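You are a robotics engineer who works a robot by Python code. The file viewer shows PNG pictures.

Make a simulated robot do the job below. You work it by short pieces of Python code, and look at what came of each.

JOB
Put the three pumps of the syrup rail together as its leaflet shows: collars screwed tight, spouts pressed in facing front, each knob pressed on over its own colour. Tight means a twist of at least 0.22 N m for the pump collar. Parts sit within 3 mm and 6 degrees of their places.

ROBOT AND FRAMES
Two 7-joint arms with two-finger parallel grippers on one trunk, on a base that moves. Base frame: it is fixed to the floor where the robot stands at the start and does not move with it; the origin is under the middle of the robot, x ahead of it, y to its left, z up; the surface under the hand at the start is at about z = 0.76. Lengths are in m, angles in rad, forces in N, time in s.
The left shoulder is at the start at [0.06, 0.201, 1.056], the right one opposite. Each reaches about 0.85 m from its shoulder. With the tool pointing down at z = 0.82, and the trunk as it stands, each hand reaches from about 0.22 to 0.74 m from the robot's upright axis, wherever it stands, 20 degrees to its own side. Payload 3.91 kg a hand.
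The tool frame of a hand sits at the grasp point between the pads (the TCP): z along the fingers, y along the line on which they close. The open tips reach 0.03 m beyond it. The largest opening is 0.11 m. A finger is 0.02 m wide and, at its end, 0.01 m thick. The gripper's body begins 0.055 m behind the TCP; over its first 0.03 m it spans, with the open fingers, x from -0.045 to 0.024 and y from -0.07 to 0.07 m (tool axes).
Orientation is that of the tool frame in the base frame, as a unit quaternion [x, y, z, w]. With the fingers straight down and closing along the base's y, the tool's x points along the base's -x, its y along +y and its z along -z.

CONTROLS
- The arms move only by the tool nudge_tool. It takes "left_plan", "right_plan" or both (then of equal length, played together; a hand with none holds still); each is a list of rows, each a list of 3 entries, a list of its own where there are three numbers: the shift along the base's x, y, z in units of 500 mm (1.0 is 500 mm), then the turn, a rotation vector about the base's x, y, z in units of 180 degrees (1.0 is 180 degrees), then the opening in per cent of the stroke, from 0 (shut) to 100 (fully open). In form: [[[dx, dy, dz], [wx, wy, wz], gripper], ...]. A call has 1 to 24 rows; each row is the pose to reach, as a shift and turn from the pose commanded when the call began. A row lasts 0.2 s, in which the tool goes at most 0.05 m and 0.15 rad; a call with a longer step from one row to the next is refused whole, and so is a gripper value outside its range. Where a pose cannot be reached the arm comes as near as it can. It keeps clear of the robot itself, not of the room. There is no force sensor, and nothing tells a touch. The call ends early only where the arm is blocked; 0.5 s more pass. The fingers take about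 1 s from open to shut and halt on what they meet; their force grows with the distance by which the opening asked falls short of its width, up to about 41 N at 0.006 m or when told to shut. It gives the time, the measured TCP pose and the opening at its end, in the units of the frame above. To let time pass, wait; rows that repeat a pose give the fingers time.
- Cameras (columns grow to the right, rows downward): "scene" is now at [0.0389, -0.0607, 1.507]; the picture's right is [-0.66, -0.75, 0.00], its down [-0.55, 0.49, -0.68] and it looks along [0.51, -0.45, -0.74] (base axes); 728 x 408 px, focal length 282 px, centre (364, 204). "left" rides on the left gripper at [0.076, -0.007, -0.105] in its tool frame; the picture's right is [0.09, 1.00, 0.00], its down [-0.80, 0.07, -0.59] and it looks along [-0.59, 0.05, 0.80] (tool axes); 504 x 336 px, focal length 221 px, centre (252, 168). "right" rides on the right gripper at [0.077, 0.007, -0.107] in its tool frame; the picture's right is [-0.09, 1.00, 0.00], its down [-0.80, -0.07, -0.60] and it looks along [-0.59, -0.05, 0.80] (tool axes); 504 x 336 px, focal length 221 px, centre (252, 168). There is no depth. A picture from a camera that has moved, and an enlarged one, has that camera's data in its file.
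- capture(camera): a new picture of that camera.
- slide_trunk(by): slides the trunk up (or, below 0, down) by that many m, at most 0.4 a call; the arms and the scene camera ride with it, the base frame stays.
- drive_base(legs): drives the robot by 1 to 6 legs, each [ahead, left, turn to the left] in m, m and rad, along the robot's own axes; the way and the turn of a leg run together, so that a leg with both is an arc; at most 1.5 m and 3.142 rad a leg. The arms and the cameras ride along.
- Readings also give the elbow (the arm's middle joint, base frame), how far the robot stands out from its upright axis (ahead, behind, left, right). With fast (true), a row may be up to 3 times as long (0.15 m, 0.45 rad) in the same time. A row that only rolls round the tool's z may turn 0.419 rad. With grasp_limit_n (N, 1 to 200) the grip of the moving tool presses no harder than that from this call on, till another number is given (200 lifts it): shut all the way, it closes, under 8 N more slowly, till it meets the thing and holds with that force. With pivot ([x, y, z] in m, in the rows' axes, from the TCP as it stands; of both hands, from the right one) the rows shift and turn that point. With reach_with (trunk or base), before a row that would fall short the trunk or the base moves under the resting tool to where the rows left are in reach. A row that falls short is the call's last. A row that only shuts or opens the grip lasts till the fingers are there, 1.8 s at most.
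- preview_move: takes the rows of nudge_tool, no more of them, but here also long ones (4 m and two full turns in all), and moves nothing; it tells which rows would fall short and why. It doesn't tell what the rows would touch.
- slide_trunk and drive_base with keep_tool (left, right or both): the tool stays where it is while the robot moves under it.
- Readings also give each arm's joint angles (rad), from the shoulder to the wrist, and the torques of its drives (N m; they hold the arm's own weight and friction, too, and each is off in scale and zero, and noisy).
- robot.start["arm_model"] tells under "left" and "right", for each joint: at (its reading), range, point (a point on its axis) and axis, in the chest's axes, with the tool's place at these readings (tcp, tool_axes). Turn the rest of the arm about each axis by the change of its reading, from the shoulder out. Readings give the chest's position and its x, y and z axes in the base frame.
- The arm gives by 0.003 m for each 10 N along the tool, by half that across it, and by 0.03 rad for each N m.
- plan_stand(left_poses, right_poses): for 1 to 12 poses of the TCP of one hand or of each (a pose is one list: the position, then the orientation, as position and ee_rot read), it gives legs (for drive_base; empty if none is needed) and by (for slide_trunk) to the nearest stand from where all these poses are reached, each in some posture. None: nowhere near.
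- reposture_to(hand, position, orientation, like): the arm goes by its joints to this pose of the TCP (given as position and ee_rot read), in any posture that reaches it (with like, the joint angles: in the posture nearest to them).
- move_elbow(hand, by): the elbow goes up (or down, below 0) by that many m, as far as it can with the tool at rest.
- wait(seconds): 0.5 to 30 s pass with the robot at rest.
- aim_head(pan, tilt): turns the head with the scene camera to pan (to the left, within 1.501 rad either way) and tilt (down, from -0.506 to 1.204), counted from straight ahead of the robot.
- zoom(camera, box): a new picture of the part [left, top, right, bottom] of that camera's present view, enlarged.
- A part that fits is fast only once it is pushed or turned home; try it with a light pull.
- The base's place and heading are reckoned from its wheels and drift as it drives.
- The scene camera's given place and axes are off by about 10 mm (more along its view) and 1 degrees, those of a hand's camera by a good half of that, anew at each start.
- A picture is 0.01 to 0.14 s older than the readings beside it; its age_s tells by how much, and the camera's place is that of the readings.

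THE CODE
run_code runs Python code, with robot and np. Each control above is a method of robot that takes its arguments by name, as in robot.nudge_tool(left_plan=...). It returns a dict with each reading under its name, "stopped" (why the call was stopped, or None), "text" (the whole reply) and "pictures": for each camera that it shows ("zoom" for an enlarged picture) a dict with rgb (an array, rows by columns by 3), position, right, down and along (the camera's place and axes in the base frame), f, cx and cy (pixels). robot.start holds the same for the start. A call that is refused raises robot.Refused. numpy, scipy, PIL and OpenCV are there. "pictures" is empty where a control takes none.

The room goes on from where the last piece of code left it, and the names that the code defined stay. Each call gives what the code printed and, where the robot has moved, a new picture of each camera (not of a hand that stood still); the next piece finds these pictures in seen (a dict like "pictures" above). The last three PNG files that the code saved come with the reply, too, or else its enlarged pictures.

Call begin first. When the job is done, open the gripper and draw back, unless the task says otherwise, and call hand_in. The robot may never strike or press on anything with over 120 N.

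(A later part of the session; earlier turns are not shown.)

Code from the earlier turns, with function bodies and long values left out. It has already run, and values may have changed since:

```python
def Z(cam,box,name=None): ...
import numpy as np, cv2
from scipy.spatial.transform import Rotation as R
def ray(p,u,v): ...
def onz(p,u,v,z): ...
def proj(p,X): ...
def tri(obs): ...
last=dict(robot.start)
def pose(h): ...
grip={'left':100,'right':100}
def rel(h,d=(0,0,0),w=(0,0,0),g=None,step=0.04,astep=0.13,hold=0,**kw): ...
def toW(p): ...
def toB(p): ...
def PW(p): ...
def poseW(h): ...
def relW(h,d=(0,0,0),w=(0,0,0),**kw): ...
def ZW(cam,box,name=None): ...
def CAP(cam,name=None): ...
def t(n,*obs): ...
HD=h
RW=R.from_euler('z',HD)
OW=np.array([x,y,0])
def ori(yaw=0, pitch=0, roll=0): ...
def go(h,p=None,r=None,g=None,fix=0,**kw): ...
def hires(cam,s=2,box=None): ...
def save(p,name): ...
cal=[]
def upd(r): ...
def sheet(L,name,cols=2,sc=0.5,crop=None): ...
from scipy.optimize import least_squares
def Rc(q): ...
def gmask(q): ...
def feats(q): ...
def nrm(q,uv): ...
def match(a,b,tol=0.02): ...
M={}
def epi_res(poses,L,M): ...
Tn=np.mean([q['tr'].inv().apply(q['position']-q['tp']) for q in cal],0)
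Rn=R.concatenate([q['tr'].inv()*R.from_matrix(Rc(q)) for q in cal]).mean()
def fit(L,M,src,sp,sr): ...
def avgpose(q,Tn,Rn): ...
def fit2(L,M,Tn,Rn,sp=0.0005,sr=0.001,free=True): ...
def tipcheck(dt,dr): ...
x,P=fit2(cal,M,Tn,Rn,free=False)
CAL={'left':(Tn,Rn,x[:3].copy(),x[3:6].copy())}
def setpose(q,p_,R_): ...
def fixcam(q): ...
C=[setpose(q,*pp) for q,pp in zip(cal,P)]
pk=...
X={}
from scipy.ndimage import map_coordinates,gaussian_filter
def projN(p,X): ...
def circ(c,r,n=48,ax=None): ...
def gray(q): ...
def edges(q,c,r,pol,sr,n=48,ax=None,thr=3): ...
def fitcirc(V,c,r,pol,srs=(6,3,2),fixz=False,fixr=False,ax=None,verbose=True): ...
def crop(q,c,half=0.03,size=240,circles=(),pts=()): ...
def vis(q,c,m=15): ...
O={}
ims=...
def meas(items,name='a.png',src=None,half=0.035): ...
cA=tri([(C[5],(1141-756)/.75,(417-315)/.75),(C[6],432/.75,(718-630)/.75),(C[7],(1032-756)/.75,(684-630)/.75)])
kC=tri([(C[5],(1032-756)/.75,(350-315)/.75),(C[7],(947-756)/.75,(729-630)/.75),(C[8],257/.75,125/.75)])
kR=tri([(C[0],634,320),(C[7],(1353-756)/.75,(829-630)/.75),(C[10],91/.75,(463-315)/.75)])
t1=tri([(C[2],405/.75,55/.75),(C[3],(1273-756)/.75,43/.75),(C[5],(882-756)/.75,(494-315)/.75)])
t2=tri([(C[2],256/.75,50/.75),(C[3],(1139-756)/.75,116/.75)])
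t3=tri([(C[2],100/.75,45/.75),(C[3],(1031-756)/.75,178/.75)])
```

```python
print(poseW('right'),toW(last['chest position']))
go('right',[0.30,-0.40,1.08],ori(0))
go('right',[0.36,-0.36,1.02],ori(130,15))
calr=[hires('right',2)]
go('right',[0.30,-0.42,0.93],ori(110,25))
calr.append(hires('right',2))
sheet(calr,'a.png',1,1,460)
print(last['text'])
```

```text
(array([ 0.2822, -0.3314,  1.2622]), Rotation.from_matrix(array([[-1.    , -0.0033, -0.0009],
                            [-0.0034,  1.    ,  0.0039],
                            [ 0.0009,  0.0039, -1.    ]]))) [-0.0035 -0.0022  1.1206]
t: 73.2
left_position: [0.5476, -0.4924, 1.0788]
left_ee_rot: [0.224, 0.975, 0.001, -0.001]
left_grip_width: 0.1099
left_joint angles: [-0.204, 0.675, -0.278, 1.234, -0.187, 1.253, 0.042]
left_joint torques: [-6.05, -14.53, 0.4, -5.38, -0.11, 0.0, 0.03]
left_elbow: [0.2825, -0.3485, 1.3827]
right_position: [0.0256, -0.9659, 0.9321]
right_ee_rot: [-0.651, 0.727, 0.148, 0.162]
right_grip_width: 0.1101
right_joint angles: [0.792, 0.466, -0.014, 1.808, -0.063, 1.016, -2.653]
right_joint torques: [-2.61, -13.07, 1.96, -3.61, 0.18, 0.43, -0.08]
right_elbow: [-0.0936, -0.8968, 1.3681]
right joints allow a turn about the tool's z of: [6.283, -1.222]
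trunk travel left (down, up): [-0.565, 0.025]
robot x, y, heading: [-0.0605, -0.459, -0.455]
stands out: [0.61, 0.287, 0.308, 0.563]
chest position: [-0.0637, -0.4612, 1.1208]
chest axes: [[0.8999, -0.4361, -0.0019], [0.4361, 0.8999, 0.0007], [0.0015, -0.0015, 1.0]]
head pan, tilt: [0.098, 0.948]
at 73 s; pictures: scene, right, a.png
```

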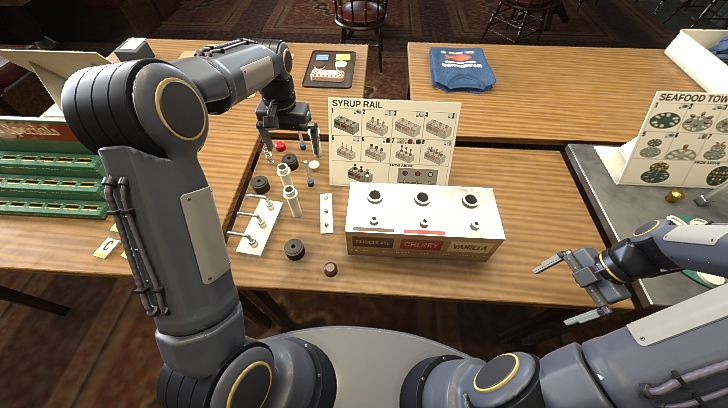

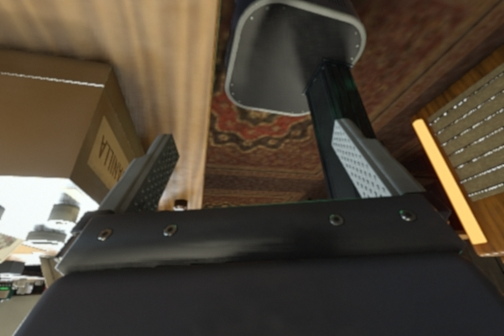

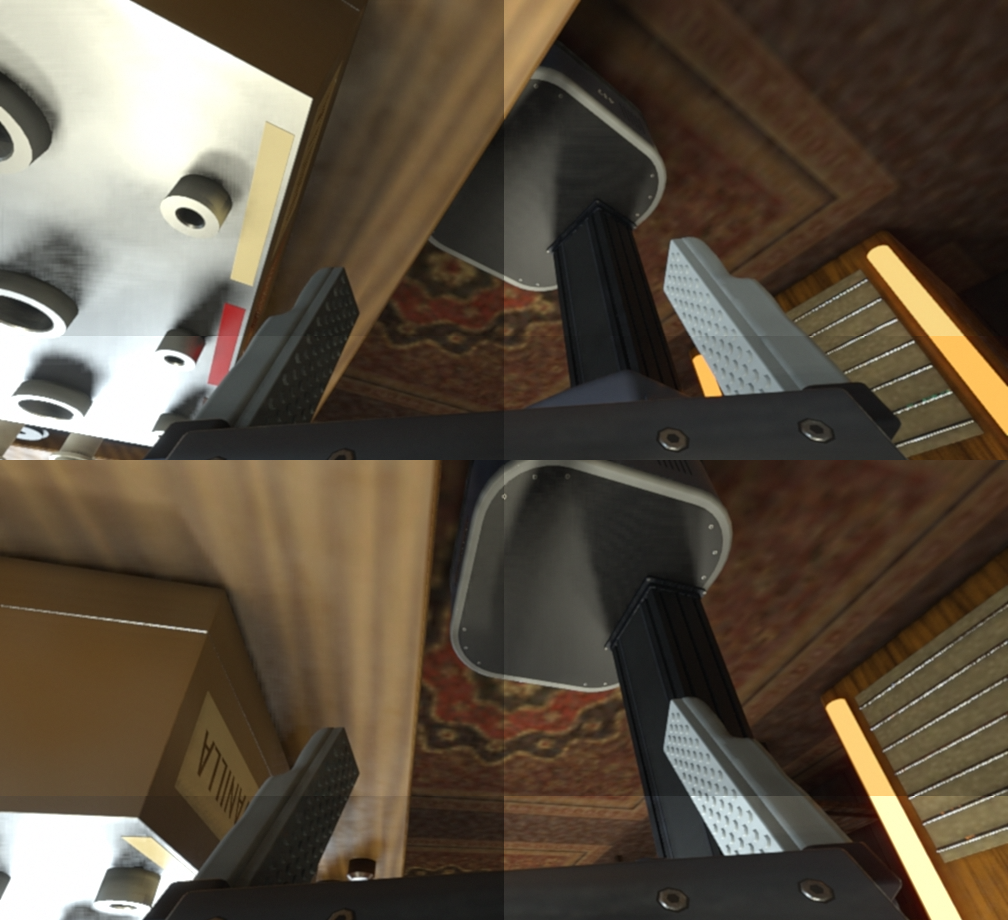

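```python
def ony(p,u,v,y):
    o,d=ray(p,u,v); return o+d*(y-o[1])/d[1]
for y in (-0.28,-0.24,-0.2,-0.15,-0.1): print(ony(calr[0],628,372,y),ony(calr[0],537,405,y),ony(calr[1],600,395,y),ony(calr[1],450,405,y))
sc=CAP('scene')
for z in (0.85,0.9,0.95): print(onz(sc,364,326,z))
print(onz(calr[1],440,0,.76),onz(calr[1],404,400,.76))
go('right',[0.30,-0.42,0.90],ori(110,45))
calr.append(hires('right',2)); save(calr[-1],'a.png')
```

```text
[ 0.1955 -0.28    0.9282] [ 0.2816 -0.28    0.9818] [ 0.196  -0.28    0.8942] [ 0.2963 -0.28    0.9064]
[ 0.1402 -0.24    0.8855] [ 0.2477 -0.24    0.9522] [ 0.1738 -0.24    0.8778] [ 0.2901 -0.24    0.8919]
[ 0.085  -0.2     0.8427] [ 0.2137 -0.2     0.9226] [ 0.1516 -0.2     0.8614] [ 0.2839 -0.2     0.8775]
[ 0.016  -0.15    0.7892] [ 0.1713 -0.15    0.8857] [ 0.1239 -0.15    0.8409] [ 0.2762 -0.15    0.8594]
[-0.0531 -0.1     0.7358] [ 0.1288 -0.1     0.8487] [ 0.0961 -0.1     0.8204] [ 0.2685 -0.1     0.8413]
[0.203  0.0215 0.85  ]
[0.1923 0.0204 0.9   ]
[0.1815 0.0192 0.95  ]
[ 0.3259 -0.4219  0.76  ] [0.3049 0.1134 0.76  ]
OFF right [ 0.0022 -0.0038 -0.0008] 0.004683107910710978
at 74 s; pictures: scene, right, a.png
```

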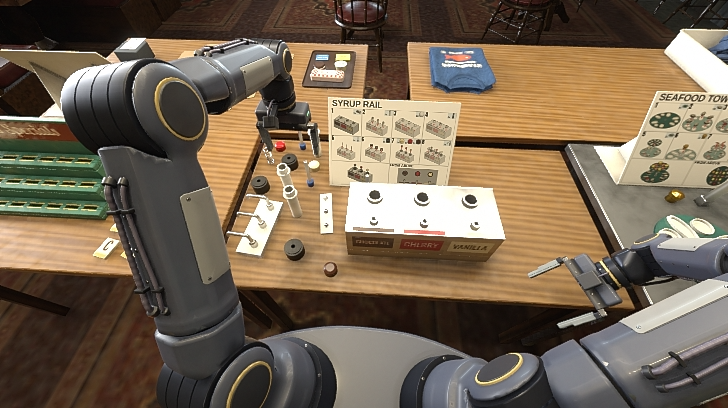

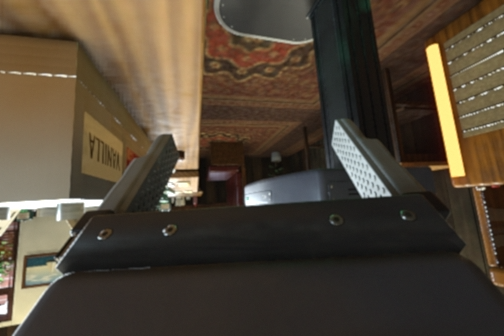

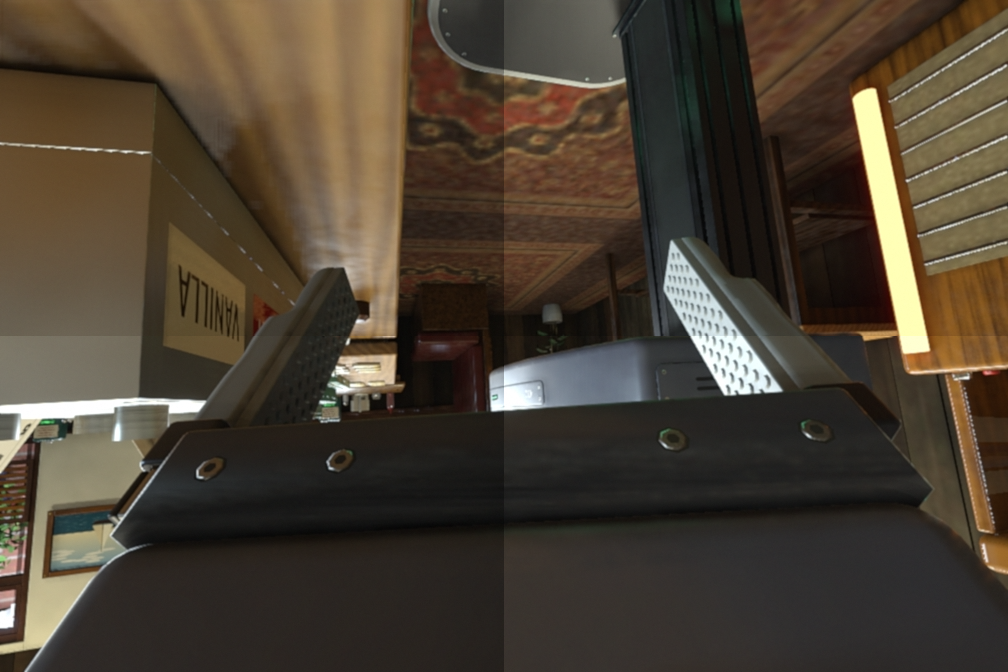

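```python
print(tri([(calr[0],628,372),(calr[2],645,337)]))
print(ony(calr[2],490,372,0.0),ony(calr[2],645,337,-0.2))
# landmarks map
pts=[];obs=[]
for (i,j),(ua,ub) in M.items():
    for a,b in zip(ua,ub):
        Xp,e=tri([(C[i],*a),(C[j],*b)])
        ang=np.arccos(ray(C[i],*a)[1]@ray(C[j],*b)[1])
        if max(e)<0.3 and ang>0.2: pts.append(Xp)
pts=np.array(pts);print(len(pts))
k=(pts[:,0]>0.68)&(pts[:,0]<0.9)&(pts[:,1]<0.19)&(pts[:,1]>-0.22)&(pts[:,2]>0.78)&(pts[:,2]<1.1)
A=np.c_[np.ones(k.sum()),pts[k,1],pts[k,2]-0.76]
s=least_squares(lambda c:A@c-pts[k,0],[0.68,0,0.3],loss='cauchy',f_scale=0.001);LF=s.x;print('leaflet x=',s.x,k.sum(),np.median(np.abs(s.fun)))
def onleaf(q,u,v):
    o,d=ray(q,u,v);n=np.array([1,-LF[1],-LF[2]]);c=LF[0]-LF[2]*0.76
    return o+d*(c-n@o)/(n@d)
print(onleaf(C[1],61,409),onleaf(C[1],548,166),onleaf(C[1],175,146))
k=(np.abs(pts[:,2]-0.76)<0.01)&(pts[:,1]<0.45);print('table',np.median(pts[k,2]),k.sum())
print('rail corners',tri([(C[0],349,101),(C[1],457,81),(C[2],458/.75,190/.75),(C[9],(1045-756)/.75,175/.75)]),tri([(C[2],98/.75,178/.75),(C[3],(1053-756)/.75,275/.75)]),tri([(C[2],492/.75,17/.75),(C[5],(960-756)/.75,(458-315)/.75)]))
for nm,c in (('ball3',X['ball3']),('ball2',X['ball2']),('ball1',2*X['ball2']-X['ball3'])):
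    ims+=[]
ims=[]
for c in (X['ball3'],X['ball2'],2*X['ball2']-X['ball3'],X['spr1top'],X['spr2top'],np.array([0.77,0.46,0.82])):
    V=[q for q in C if vis(q,c)]
    row=[crop(q,c,0.04,200,pts=[c]) for q in V[:7]]; ims+=row+[np.zeros_like(row[0])]*(7-len(row))
sheet(ims,'a.png',7,1)
```

```text
(array([ 0.1189, -0.226 ,  0.8707]), [1.5, 1.5])
[0.1964 0.     0.8792] [ 0.0995 -0.2     0.8675]
1133
leaflet x= [ 0.6824 -0.0326  0.5775] 801 0.00045669690601746193
[ 0.8412 -0.2205  1.0226] [0.678  0.1938 0.7633] [ 0.6921 -0.224   0.7641]
table 0.759794276840192 141
rail corners (array([0.5837, 0.0983, 0.9058]), [1.1, 0.6, 0.6, 0.7]) (array([ 0.5964, -0.3133,  0.9153]), [0.1, 0.1]) (array([0.4159, 0.0909, 0.9057]), [0.1, 0.1])
at 74 s; pictures: a.png
```

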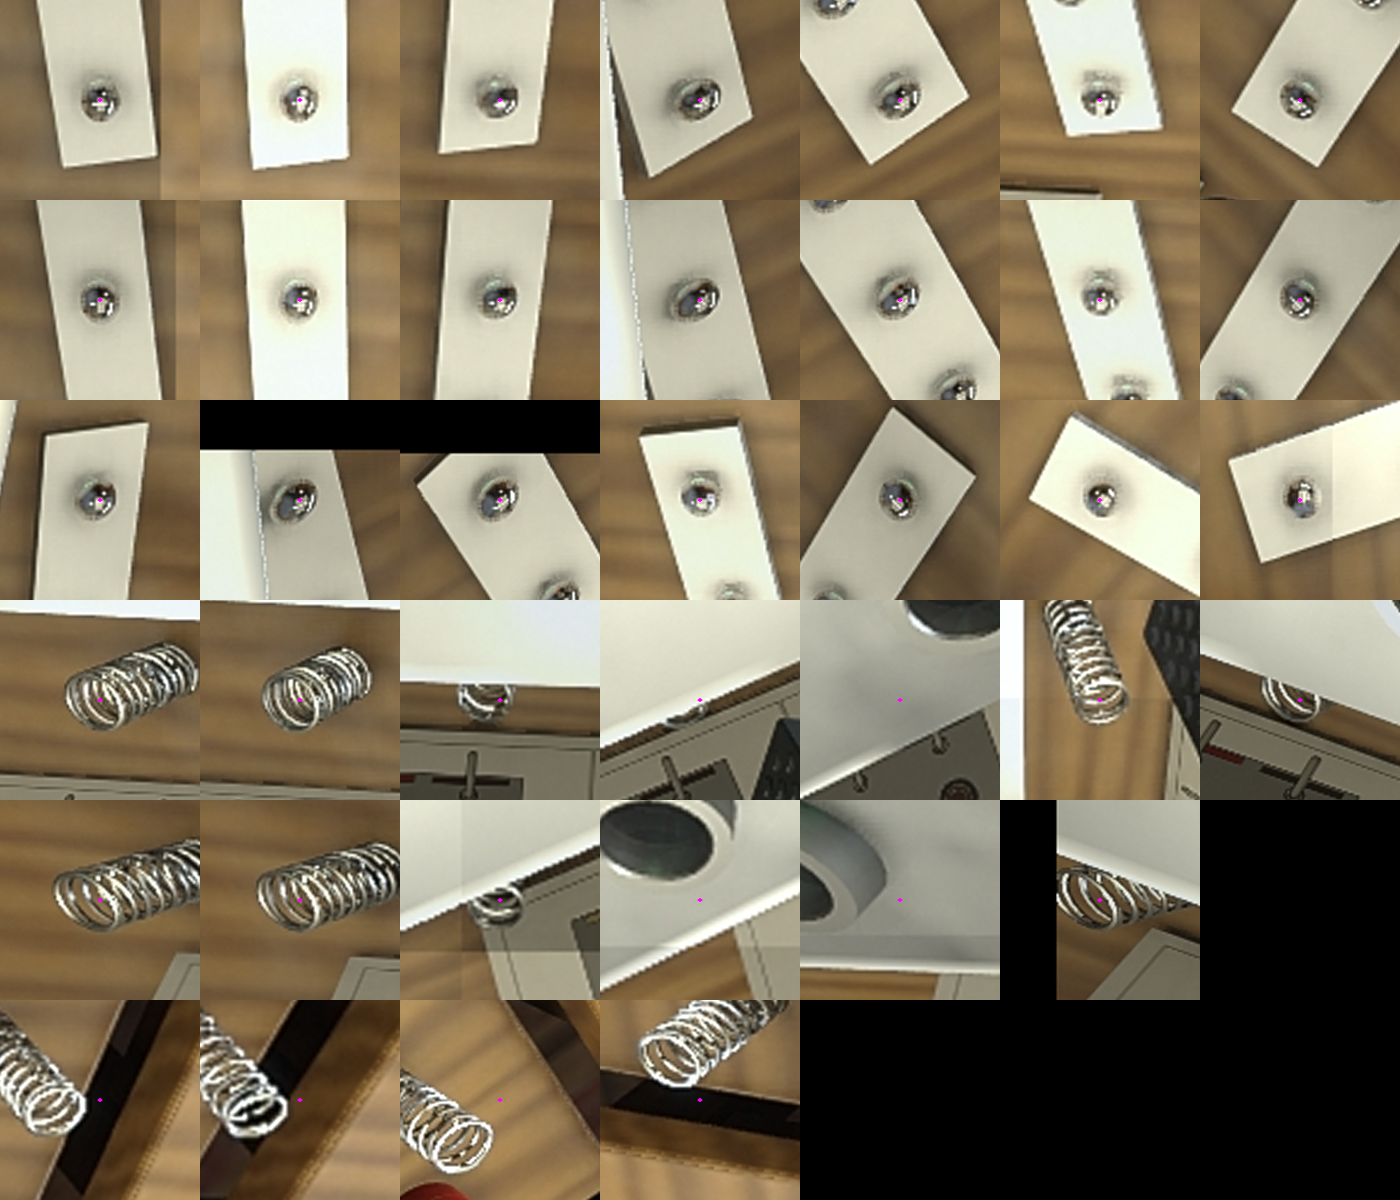

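```python
go('right',[0.28,-0.44,1.05],ori(90,10))
go('right',[0.25,-0.46,1.12],ori(45,0))
go('left',[0.42,0.20,1.10],ori(0))
upd(robot.drive_base(legs=[[0.15,0,0]]))
print(last['robot x, y, heading'],toW(last['chest position']))
def shot(cam='left',s=2,box=None):
    if box is None: box=[0,0,504,168] if s==2 else None
    q=hires(cam,s,box); q['mask']=None
    return fixcam(q) if cam in CAL else q
def gmask(q):
    H,W=q['rgb'].shape[:2]; m=np.full((H,W),255,np.uint8)
    if q['cam']!='scene':
        s=q['f']/221.25; off=np.array([q['cx']-252*s,q['cy']-168*s])
        poly=[(165,118),(186,120),(186,150),(168,186),(335,192),(318,135),(345,128),(410,200),(504,290),(504,336),(0,336),(60,215),(130,140)]
        cv2.fillPoly(m,[(np.array(poly)*s+off).astype(np.int32)],0)
    return m
def localize(V,names,apply=True,srs=(14,8,4,2,2)):
    global RW,OW,HD
    x=np.zeros(4); c0=np.mean([O[k][0] for k in names],0)
    T=lambda x,c: R.from_euler('z',x[3]).apply(c-c0)+c0+x[:3]
    for it,sr in enumerate(srs):
        E=[(q,k,edges(q,T(x,O[k][0]),O[k][1],1,min(sr,0.9*O[k][1]*q['f']/np.linalg.norm(O[k][0]-q['position'])))) for q in V for k in names if vis(q,O[k][0])]
        f=lambda x: np.r_[np.concatenate([((projN(q,circ(T(x,O[k][0]),O[k][1]))-e)*nn).sum(1)[ok] for q,k,(e,nn,ok) in E]),x[2]/0.0005*(1 if it<2 else 0)]
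        x=least_squares(f,x,loss='cauchy',f_scale=max(.7,sr/4),x_scale=0.001).x
    print('loc shift mm',x[:3]*1000,'rot',round(x[3],4),'med %.2f'%np.median(np.abs(f(x))),len(E))
    ims=[crop(q,T(x,O[k][0]),0.03,150,[(T(x,O[k][0]),O[k][1])]) for q,k,_ in E]
    sheet(ims,'loc.png',8,1)
    if apply:
        o=T(x,np.zeros(3)); o[2]=0
        OW=toB(o); HD+=x[3]; RW=R.from_euler('z',HD)
    return x
V=[]
for p_,r_ in [([0.58,0.20,1.08],ori(0)),([0.56,0.0,1.12],ori(0)),([0.56,-0.16,1.10],ori(0))]:
    go('left',p_,r_); V.append(shot())
sheet(V,'a.png',1,1)
localize(V,['s1','s2','s3','barA','barB','t1','t2','t3'],apply=False)
```

```text
[0.0747, -0.5257, -0.448] [ 0.1511 -0.0017  1.1201]
loc shift mm [ 0.9115 -0.0269  0.67  ] rot -0.0002 med 0.26 11
at 85 s; pictures: scene, right, left, a.png, loc.png
```

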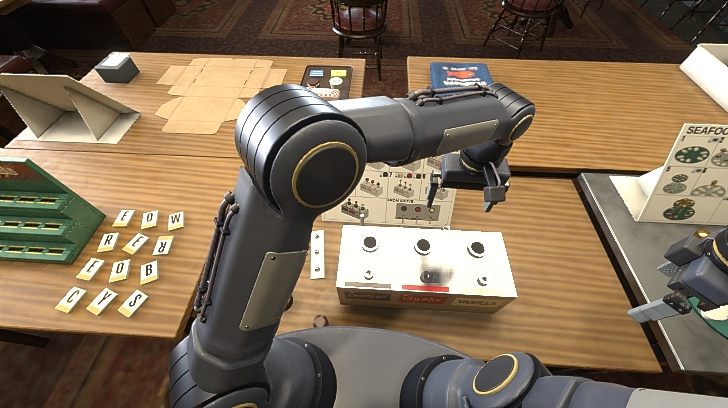

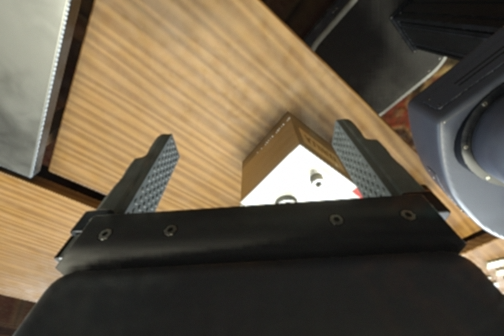

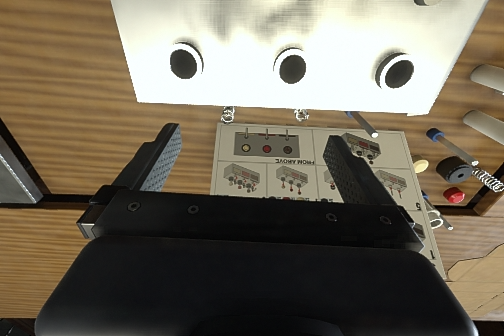

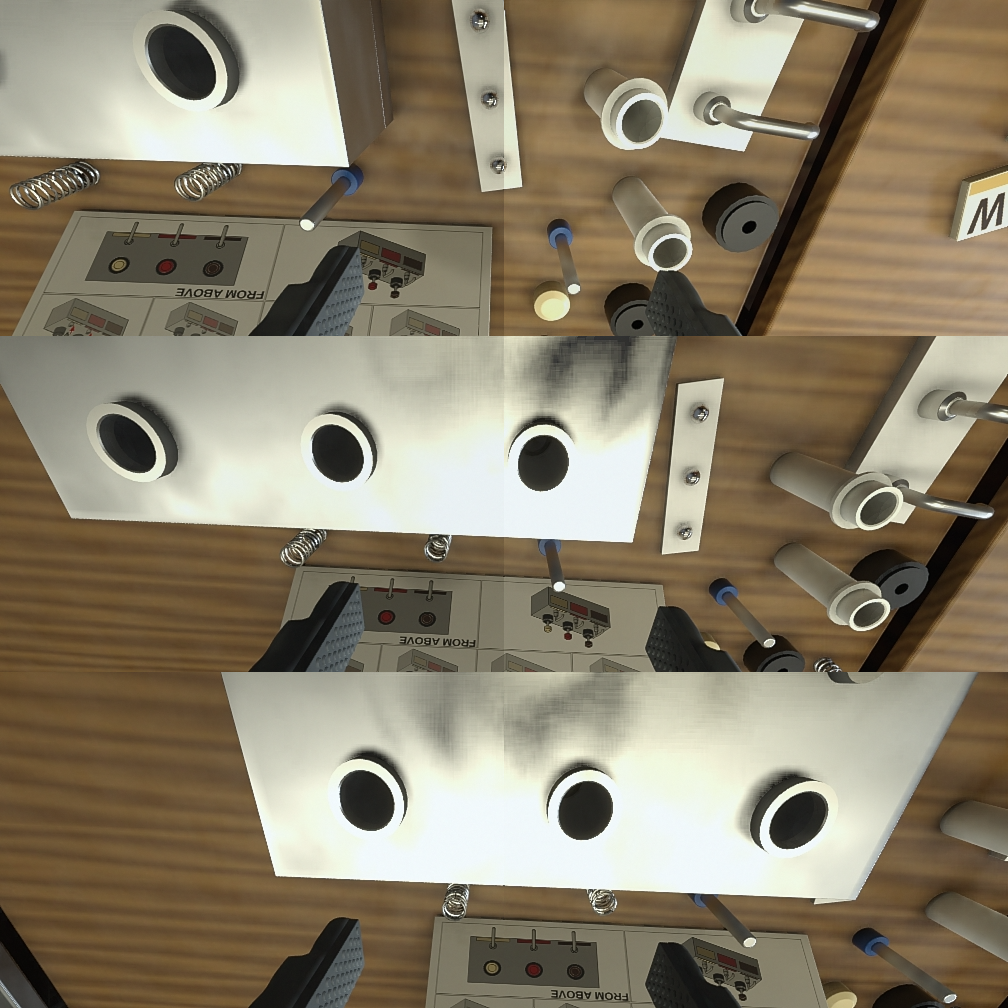

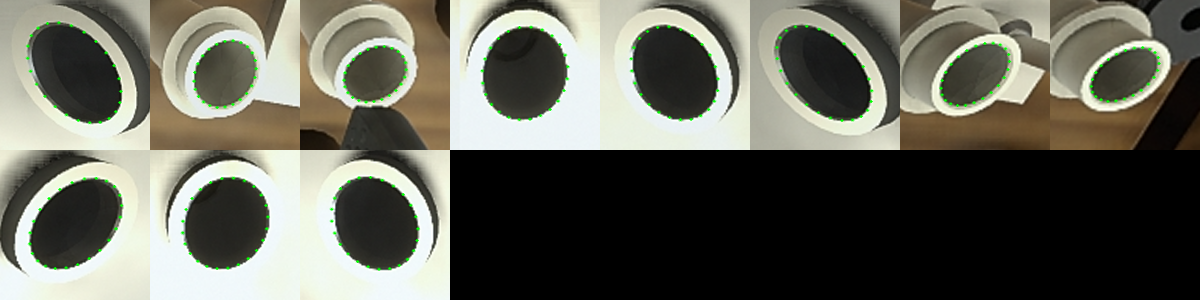

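```python
localize(V,['s1','s2','s3','barA','barB','t1','t2','t3'])
go('left',[0.546,0.281,1.05],ori(0),g=55)
calr=[]
for p_,r_ in [([0.50,-0.22,1.10],ori(0)),([0.52,-0.12,1.08],ori(35)),([0.50,-0.24,1.04],ori(90)),([0.50,-0.30,1.0],ori(80,20))]:
    go('right',p_,r_); calr.append(hires('right',2))
Tr=np.mean([q['tr'].inv().apply(q['position']-q['tp']) for q in calr],0)
Rr=R.concatenate([q['tr'].inv()*R.from_matrix(Rc(q)) for q in calr]).mean()
xr=np.zeros(6)
names=['s1','s2','s3','t1','t2','t3']
def Vr(x):
    CAL['right']=(Tr,Rr,x[:3],x[3:]); return [fixcam(q) for q in calr]
for q in calr: gray(q)
for sr in (20,12,6,3,2):
    VV=Vr(xr)
    E=[(i,k,edges(q,O[k][0],O[k][1],1,min(sr,0.9*O[k][1]*q['f']/np.linalg.norm(O[k][0]-q['position'])))) for i,q in enumerate(VV) for k in names if vis(q,O[k][0])]
    def f(x):
        VV=Vr(x); return np.r_[np.concatenate([((projN(VV[i],circ(*O[k]))-e)*nn).sum(1)[ok] for i,k,(e,nn,ok) in E]),x[:3]/0.01,x[3:]/0.01]
    xr=least_squares(f,xr,loss='cauchy',f_scale=max(1,sr/3),x_scale=0.001).x
    print(xr,np.median(np.abs(f(xr))))
VV=Vr(xr)
sheet([crop(VV[i],O[k][0],0.03,150,[O[k]]) for i,k,_ in E],'loc.png',8,1)
```

```text
loc shift mm [ 0.9115 -0.0269  0.67  ] rot -0.0002 med 0.26 11
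[0.0003 0.001  0.001  0.0009 0.0038 0.0007] 0.8541531432225522
[0.0003 0.001  0.0011 0.0014 0.0038 0.0005] 0.7724596325622175
[0.0001 0.0009 0.0012 0.0012 0.0042 0.0006] 0.7604092202501864
[-0.0005  0.0003  0.0016 -0.0001  0.0063  0.0013] 0.581113135740287
[-0.0006 -0.0002  0.0016 -0.0015  0.0069  0.0013] 0.44195379449108546
at 95 s; pictures: scene, right, left, loc.png
```

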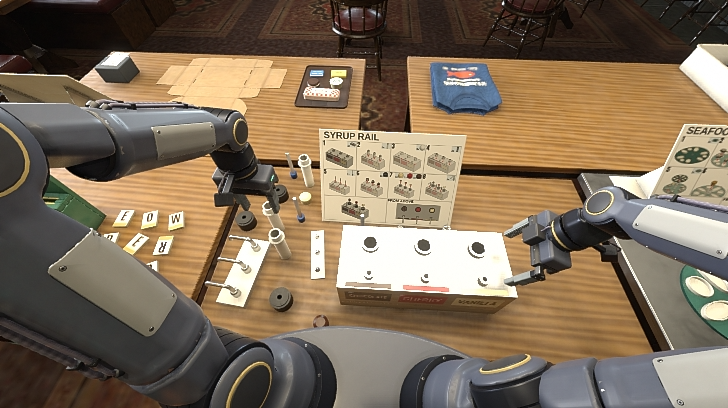

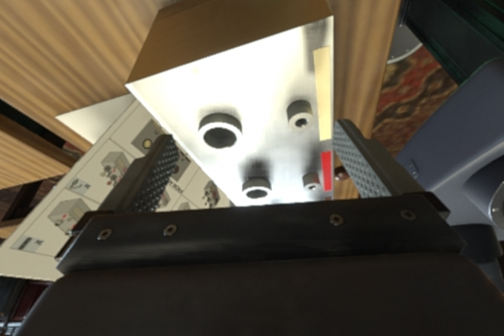

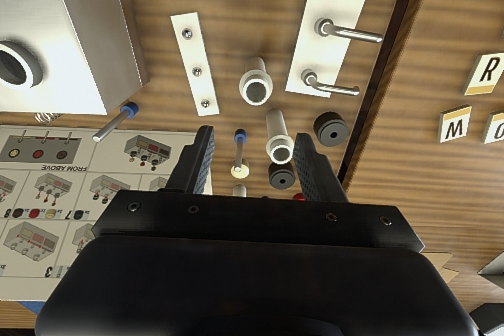

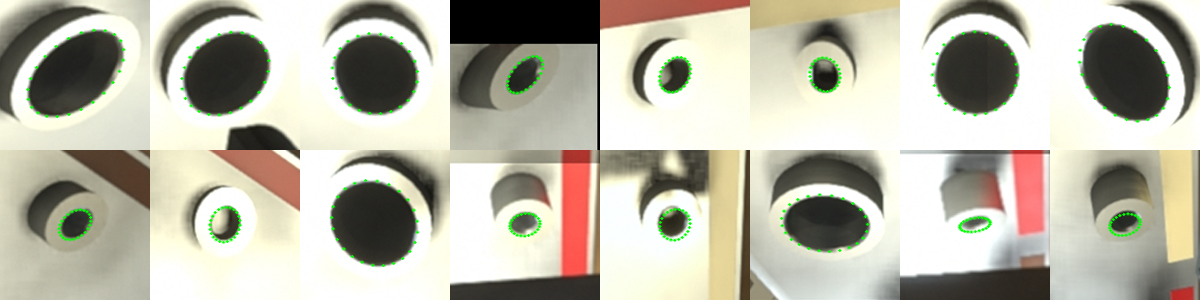

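```python
cmd={}
def sync(h):
    cmd[h]=poseW(h)
def mv(h='left',p=None,r=None,d=None,**kw):
    if h not in cmd: sync(h)
    p0,r0=cmd[h]
    p=p0 if p is None else np.array(p,float); r=r0 if r is None else r
    if d is not None: p=p+np.array(d,float)
    res=relW(h,p-p0,(r*r0.inv()).as_rotvec(),**kw)
    if res['stopped'] or 'out of reach' in res['text']: sync(h); print('SHORT',cmd[h][0]-p); raise RuntimeError('move fell short')
    cmd[h]=(p,r)
    return res
def lag(h='left'):
    p,r=poseW(h); return (p-cmd[h][0])*1000,(r*cmd[h][1].inv()).as_rotvec()*1000
def st(h='left',tag=''):
    a,b=lag(h); print(tag,'cmd',cmd[h][0],'lag mm',np.round(a,1),'mrad',np.round(b,0),'w',last[h+'_grip_width'],'tq',last[h+'_joint torques'])
def zshot(c,half=0.04,cam='left'):
    # one enlarged picture centred on the world point c
    q=robot.capture(camera=cam)['pictures'][cam]; q=PW(q); q['cam']=cam; q['tp'],q['tr']=poseW(cam)
    if cam in CAL: q=fixcam(q)
    u=proj(q,c); dd=(np.array(c)-q['position'])@q['along']; W,H=(728,408) if cam=='scene' else (504,336)
    hh=min(max(half*q['f']/dd,H/12),H/2); hw=hh*W/H
    u=np.clip(u,[hw,hh],[W-hw,H-hh])
    z=ZW(cam,[float(u[0]-hw),float(u[1]-hh),float(u[0]+hw),float(u[1]+hh)]); z['cam']=cam; z['tp'],z['tr']=poseW(cam)
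    return fixcam(z) if cam in CAL else z
def intool(q,X): return q['tr'].inv().apply(np.array(X)-q['tp'])
def fromtool(q,X): return q['tr'].apply(X)+q['tp']
def show(*L,name='a.png',cols=None): sheet(list(L),name,cols or min(len(L),3),1)
def draw(q,circles=(),pts=(),n=36):
    im=q['rgb'].copy()
    for cc in circles:
        for a in projN(q,circ(cc[0],cc[1],n,cc[2] if len(cc)>2 else None))-.5: cv2.circle(im,(int(a[0]*16),int(a[1]*16)),14,(0,255,0),-1,cv2.LINE_AA,4)
    for a in pts:
        a=proj(q,a)-.5; cv2.circle(im,(int(a[0]*16),int(a[1]*16)),24,(255,0,255),-1,cv2.LINE_AA,4)
    return im
mv('right',[0.52,-0.43,0.99],ori(90,42))
c=O['barA'][0]
mv('left',[c[0],c[1],0.95],ori(0)); st()
q=zshot(c); cc=fitcirc([q],c,O['barA'][1],1,(12,6,3),fixz=True); print('offset',(cc[0]-q['tp'])*1000)
mv('left',d=np.r_[(cc[0]-q['tp'])[:2],0.910-q['tp'][2]],step=0.015); st()
q2=zshot(c); cc2=fitcirc([q2],c,O['barA'][1],1,(12,6,3),fixz=True); print('offset',(cc2[0]-q2['tp'])*1000,(q2['tr']*ori(0).inv()).as_rotvec())
show(draw(q,[cc]),draw(q2,[cc2]))
```

```text
cmd [0.5464 0.2807 0.95  ] lag mm [-0.2 -1.5  4.1] mrad [0. 0. 1.] w 0.0606 tq [-4.54, -10.23, 0.08, -2.74, -0.2, -0.09, 0.02]
c [0.5476 0.2817 0.896 ] d 26.1 mm med 0.50 n [43]
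offset [  0.9313   2.3266 -57.4664]
 cmd [0.5473 0.2831 0.9065] lag mm [-0.6  0.8  1.5] mrad [-2. -0.  1.] w 0.0606 tq [-4.99, -11.79, -0.18, -2.11, -0.17, -0.04, 0.08]
c [0.546  0.2809 0.896 ] d 24.6 mm med 0.12 n [47]
offset [ -0.3303  -3.7516 -11.7795] [-0.0009 -0.0008  0.0026]
at 98 s; pictures: scene, right, left, a.png
```

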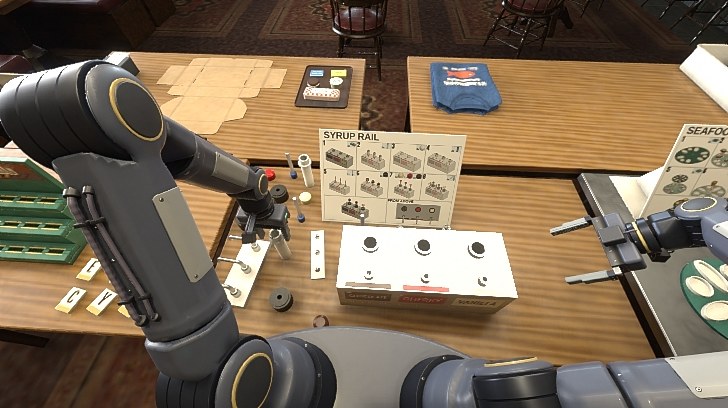

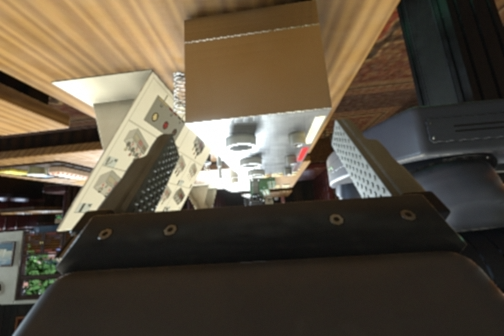

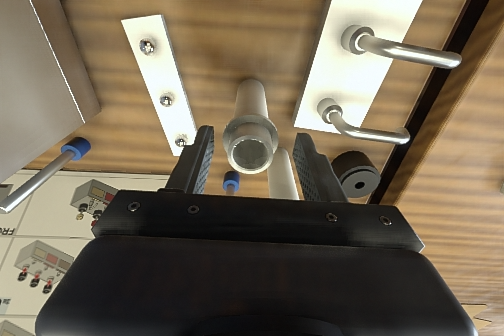

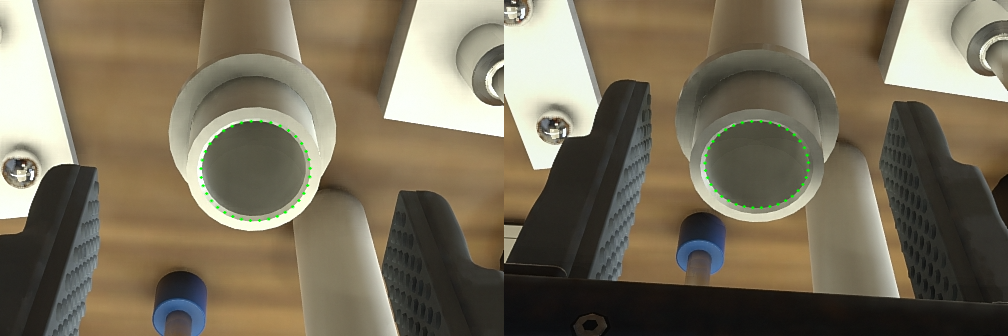

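```python
mv('left',d=[-0.0003,-0.0033,0.002],hold=2); st()
upd(robot.wait(seconds=0.5)); st()
q2=zshot(c); cc2=fitcirc([q2],c,O['barA'][1],1,(5,3),fixz=True); print('offset',(cc2[0]-q2['tp'])*1000,(q2['tr']*ori(0).inv()).as_rotvec(),q2['tp'])
cc3=fitcirc([q2],c,O['barA'][1],1,(5,3),fixr=True)
show(draw(q2,[cc2]))
```

```text
cmd [0.547  0.2798 0.9085] lag mm [0.7 3.1 1.4] mrad [0. 0. 1.] w 0.0606 tq [-4.42, -10.87, 0.29, -2.35, -0.08, 0.0, 0.0]
 cmd [0.547  0.2798 0.9085] lag mm [0.7 3.1 1.3] mrad [0. 0. 1.] w 0.0606 tq [-4.57, -11.39, 0.21, -2.42, -0.11, 0.0, 0.04]
c [0.5459 0.2815 0.896 ] d 24.5 mm med 0.12 n [48]
offset [ -1.4524  -1.0985 -13.3547] [ 0.0002 -0.0009  0.0027] [0.5473 0.2826 0.9094]
c [0.5457 0.2814 0.8962] d 24.5 mm med 0.12 n [48]
at 99 s; pictures: scene, a.png
```

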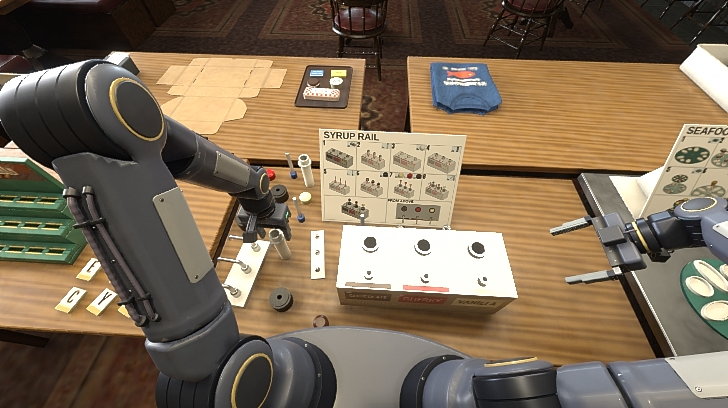

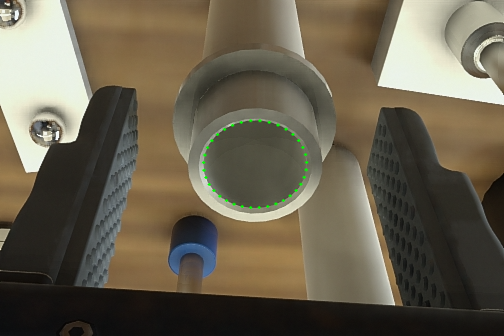

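```python
def grasp(g,h='left',n=1,**kw):
    grip[h]=g
    r=upd(robot.nudge_tool(**{h+'_plan':[[[0,0,0],[0,0,0],g]]*n},**kw)); return r
grasp(34); grasp(0,grasp_limit_n=40); st()
qa=zshot(c-[0,0,.05],0.075)
mv('left',d=[0,0,0.02],step=0.01); mv('left',d=[0,0,0.16]); st()
qb=zshot(cmd['left'][0]-[0,0,.065],0.075)
show(qa,qb)
```

```text
cmd [0.547  0.2798 0.9085] lag mm [0.2 2.5 2.2] mrad [2. 0. 1.] w 0.0292 tq [-4.73, -11.31, 0.05, -2.49, -0.11, -0.02, 0.03]
 cmd [0.547  0.2798 1.0885] lag mm [0.9 3.5 0.9] mrad [2. 0. 1.] w 0.0291 tq [-3.33, -7.25, 0.92, -4.64, -0.13, -0.08, 0.05]
at 103 s; pictures: scene, left, a.png
```

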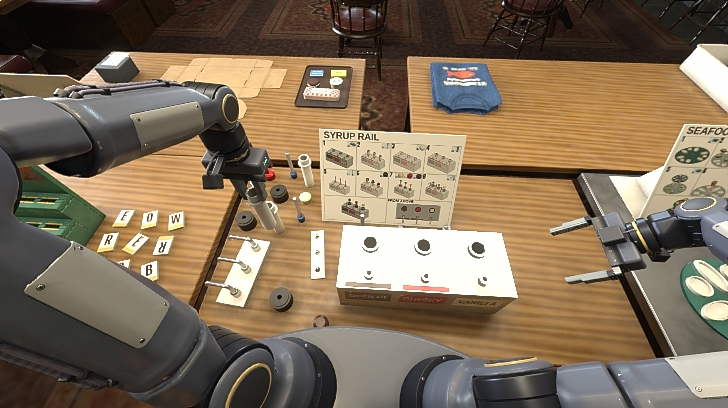

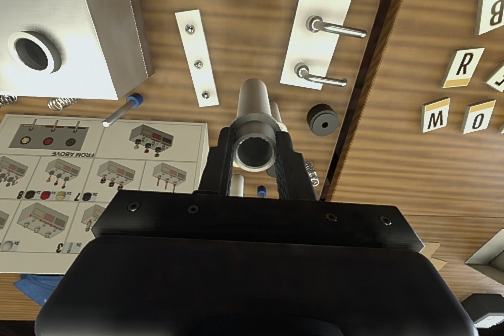

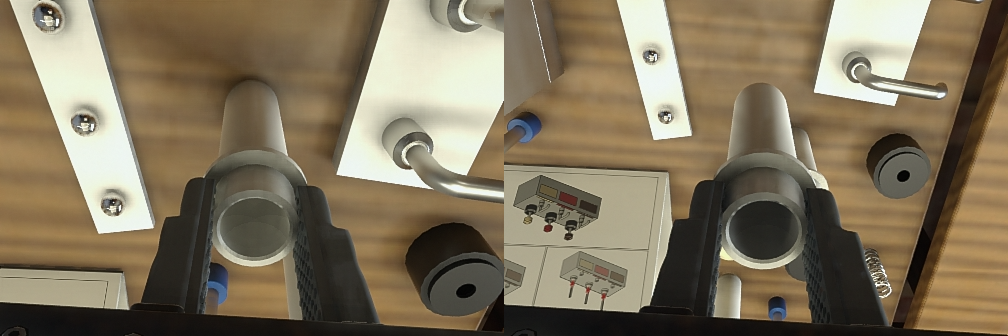

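```python
def fitarc(q,c,r,pol,srs=(5,3,2),sel=None,fixr=True,ax=None,n=72,thr=2,verbose=True):
    # one view, z fixed; sel(points3d,centre)->mask
    x=np.r_[c,r].astype(float); free=np.array([1,1,0,not fixr],bool)
    for sr in srs:
        e,nn,ok=edges(q,x[:3],x[3],pol,sr,n,ax,thr)
        if sel is not None: ok=ok&sel(circ(x[:3],x[3],n,ax),x[:3],q)
        def f(y):
            xx=x.copy();xx[free]=y
            return ((projN(q,circ(xx[:3],xx[3],n,ax))-e)*nn).sum(1)[ok]
        x[free]=least_squares(f,x[free],loss='cauchy',f_scale=0.7,x_scale=0.001).x
    if verbose: print('  arc c',x[:3],'d %.1f'%(x[3]*2000),'med %.2f'%np.median(np.abs(f(x[free]))),'n',ok.sum())
    return x[:3],x[3]
def near(lim=0.2):
    def s(P_,c,q):
        v=(q['position']-c)[:2]; v/=np.linalg.norm(v); d=(P_-c)[:,:2]; d/=np.linalg.norm(d,axis=1)[:,None]
        return d@v>lim
    return s
def far(lim=0.0): return lambda P_,c,q: ~near(lim)(P_,c,q)
s=O['s1'][0]
mv('left',[s[0]+0.0005,s[1]-0.002,1.0885]); mv('left',d=[0,0,-0.008],hold=2); st()
q=zshot(s+[0,0,.05],0.075)
top=fitcirc([q],fromtool(q,intool(q2,cc2[0])),O['barA'][1],1,(6,3,2),fixr=True)
print('top in tool',intool(q,top[0]))
z=zshot(s,0.032)
tp_=fromtool(z,intool(q,top[0]))
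bot=fitarc(z,tp_-[0,0,.136],0.016,0,(8,4,2),near(),fixr=False)
show(draw(q,[top]),draw(z,[bot,O['s1']]),z)
```

```text
cmd [0.5332 0.0198 1.0805] lag mm [-3.8  3.3  0.7] mrad [2. 0. 1.] w 0.0291 tq [-3.94, -9.32, 0.7, -4.94, -0.12, -0.06, 0.06]
c [0.5283 0.022  1.0683] d 24.5 mm med 0.03 n [47]
top in tool [ 0.0014 -0.0006  0.0134]
  arc c [0.5293 0.0228 0.9323] d 33.2 med 0.34 n 28
at 106 s; pictures: scene, left, a.png
```

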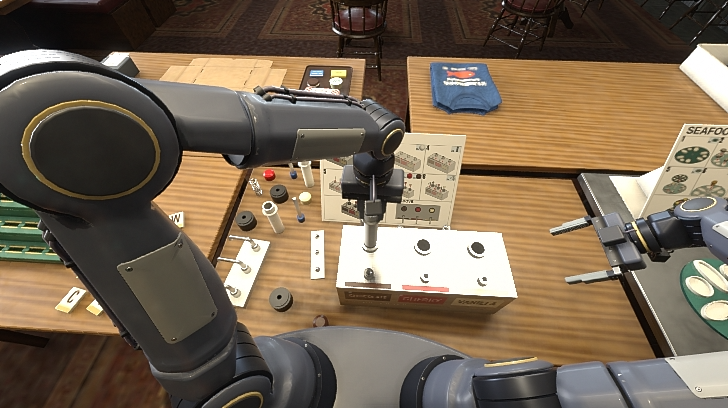

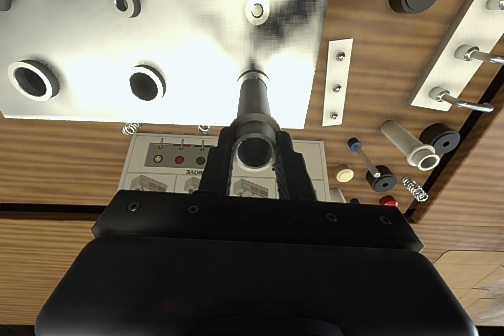

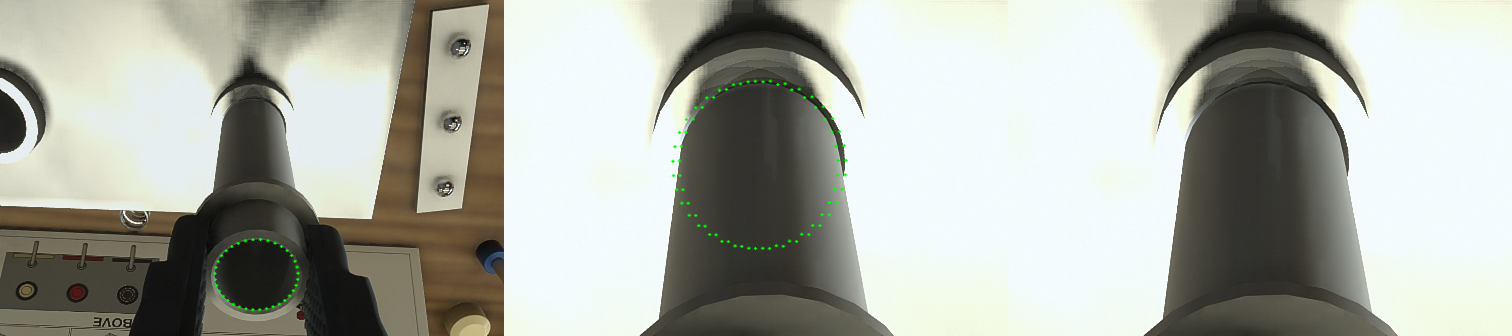

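```python
tt=intool(q,top[0])
b=fitarc(qb,fromtool(qb,tt)-[0,0,.136],0.016,-1,(4,2),near(0.1),fixr=False); bt=intool(qb,b[0]); print(bt)
b=fitarc(qb,fromtool(qb,tt)-[0,0,.136],0.016,-1,(4,2),near(0.1),fixr=True); bt=intool(qb,b[0]); print(bt)
print('bottom now',fromtool(z,bt),'socket',s)
zr=zshot(s+[0,0,.01],0.04,'right')
show(draw(qb,[b]),draw(z,[(fromtool(z,bt),.016)]),draw(zr,[(fromtool(z,bt),.016),O['s1']]),zr,cols=2)
```

```text
arc c [0.5475 0.2825 0.94  ] d 32.0 med 0.06 n 19
[ 0.0005 -0.0008  0.1494]
  arc c [0.5475 0.2825 0.94  ] d 32.0 med 0.03 n 19
[ 0.0005 -0.0008  0.1494]
bottom now [0.529  0.022  0.9323] socket [0.5327 0.0218 0.9219]
at 106 s; pictures: a.png
```

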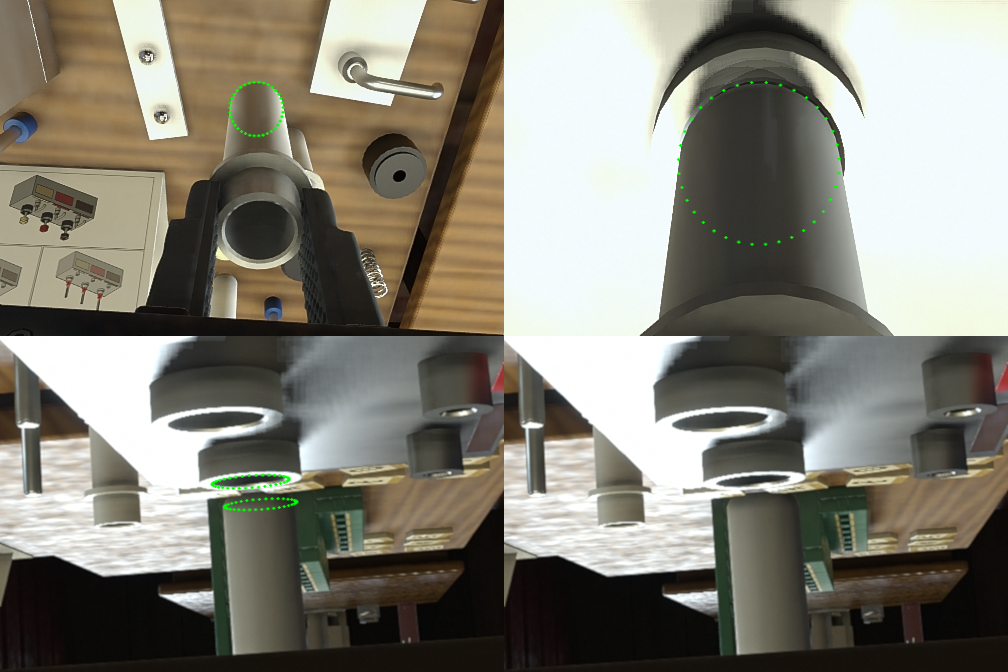

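```python
POL={}
def refine(q,names,verbose=False):
    # correct the picture's pose with known rims
    R_=Rc(q);p_=q['position'].copy(); gray(q)
    def mk(x):
        D=R.from_rotvec(x[3:]); o=setpose(q,p_+x[:3],D.as_matrix()@R_)
        o['tr']=D*q['tr']; o['tp']=o['position']+D.apply(q['tp']-p_); return o
    x=np.zeros(6); names=[k for k in names if vis(q,O[k][0])]
    if not names: print('no landmarks'); return q
    for sr in (4,2):
        o=mk(x); E=[edges(o,*O[k],POL.get(k,1),sr,thr=8) for k in names]
        def f(x):
            o=mk(x); e=np.concatenate([((projN(o,circ(*O[k]))-e)*nn).sum(1)[ok] for k,(e,nn,ok) in zip(names,E)])/0.5
            return np.r_[np.sign(e)*np.sqrt(np.log1p(e**2))*0.35,x[:3]/0.0006,x[3:]/0.0012]
        x=least_squares(f,x,x_scale=0.001).x
    if verbose: print('  refine',names,np.round(x*1000,1))
    return mk(x)
def servo(tpnt,target,names,tol=0.0005,n=4,h='left',zfix=True,gain=1.0):
    for i in range(n):
        q=refine(shot(h),names,True); e=np.array(target)-fromtool(q,tpnt)
        print(' servo err mm',np.round(e*1000,1),'tilt mrad',np.round((q['tr']*cmd[h][1].inv()).as_rotvec()*1000,0))
        if np.linalg.norm(e[:2])<tol and (abs(e[2])<0.0015 or not zfix): break
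        if i==n-1: break
        if not zfix: e[2]=0
        mv(h,d=e*gain,hold=1)
    return q,e
ALL=['s1','s2','s3','t1','t2','t3']
bt=(bt+np.r_[tt[:2],bt[2]])/2
q,e=servo(bt,s+[0,0,0.005],[k for k in ALL if k!='s1']); st()
z=zshot(s,0.032); zr=zshot(s+[0,0,.01],0.04,'right'); show(z,zr)
```

```text
refine ['s2', 's3', 't1'] [ 0.5 -0.9 -0.2 -0.7 -0.5  0.4]
 servo err mm [ 3.5  0.7 -5.2] tilt mrad [1. 0. 3.]
  refine ['s2', 's3'] [ 0.1  0.1 -0.3  0.5  0.   0. ]
 servo err mm [-1.4 -1.   0.2] tilt mrad [2. 3. 3.]
  refine ['s2', 's3'] [-0.   0.  -0.3  0.4  0.2 -0.2]
 servo err mm [-1.4  0.   1. ] tilt mrad [2. 2. 4.]
  refine ['s2', 's3'] [ 0.4 -0.  -0.2  0.3 -0.4  0.1]
 servo err mm [-0.2 -0.6 -0.5] tilt mrad [1. 1. 4.]
 cmd [0.5338 0.0195 1.0764] lag mm [-0.2  3.9  0.7] mrad [-0.  2.  4.] w 0.0291 tq [-4.06, -9.27, 0.78, -5.18, -0.07, 0.07, 0.05]
at 108 s; pictures: scene, left, a.png
```

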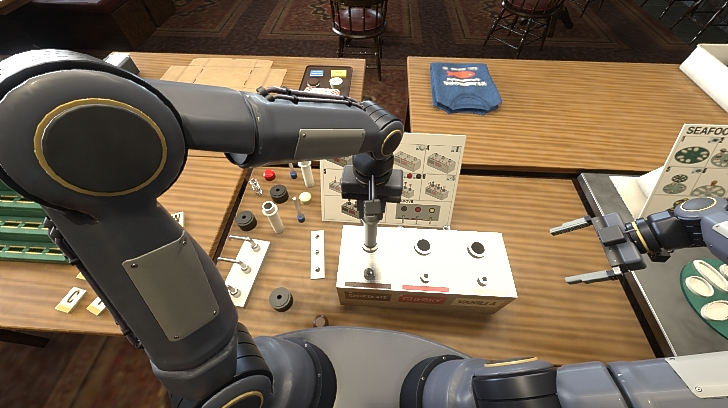

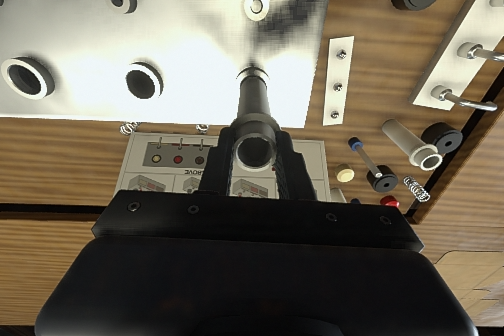

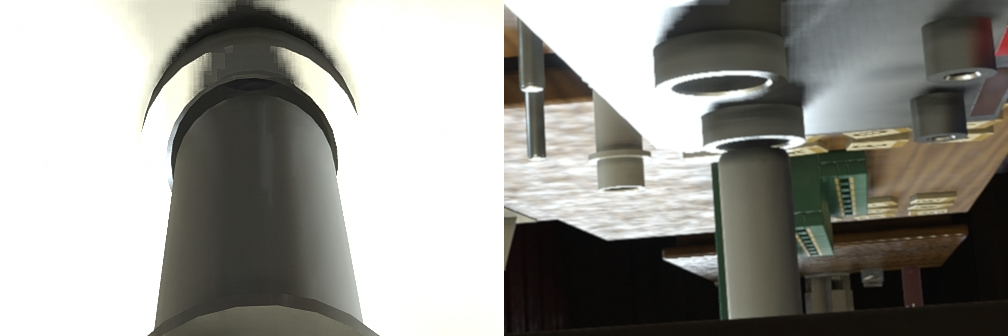

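```python
def down(steps,h='left',lim=3.0,step=0.005):
    z0=lag(h)[0][2]
    for dz in steps:
        mv(h,d=[0,0,-dz],step=step,hold=1); st(h)
        if lag(h)[0][2]-z0>lim: print('resistance'); return False
    return True
down([0.008,0.008,0.02,0.03,0.03,0.012])
z=zshot(s+[0,0,.02],0.04); zr=zshot(s+[0,0,.01],0.04,'right'); show(z,zr)
```

```text
cmd [0.5338 0.0195 1.0684] lag mm [0.3 3.5 0.3] mrad [1. 2. 4.] w 0.0291 tq [-3.89, -10.36, 0.66, -4.82, -0.16, -0.06, 0.08]
 cmd [0.5338 0.0195 1.0604] lag mm [0.9 2.8 0.8] mrad [-3.  3.  1.] w 0.0291 tq [-3.63, -10.32, 0.54, -4.64, -0.24, -0.06, 0.03]
 cmd [0.5338 0.0195 1.0404] lag mm [1.7 2.3 0.2] mrad [3. 3. 6.] w 0.0291 tq [-4.08, -10.75, 0.6, -4.46, -0.15, -0.05, 0.07]
 cmd [0.5338 0.0195 1.0104] lag mm [1.6 3.2 1.8] mrad [3. 3. 6.] w 0.0291 tq [-3.75, -11.22, 0.74, -4.62, -0.09, 0.03, 0.01]
 cmd [0.5338 0.0195 0.9804] lag mm [0.5 3.  0.7] mrad [3. 3. 6.] w 0.0291 tq [-3.97, -11.29, 0.64, -3.87, -0.03, 0.13, 0.0]
 cmd [0.5338 0.0195 0.9684] lag mm [-0.   2.3 -0.1] mrad [3. 3. 6.] w 0.0291 tq [-4.31, -11.83, 0.41, -3.5, -0.13, -0.08, 0.06]
at 114 s; pictures: scene, left, a.png
```

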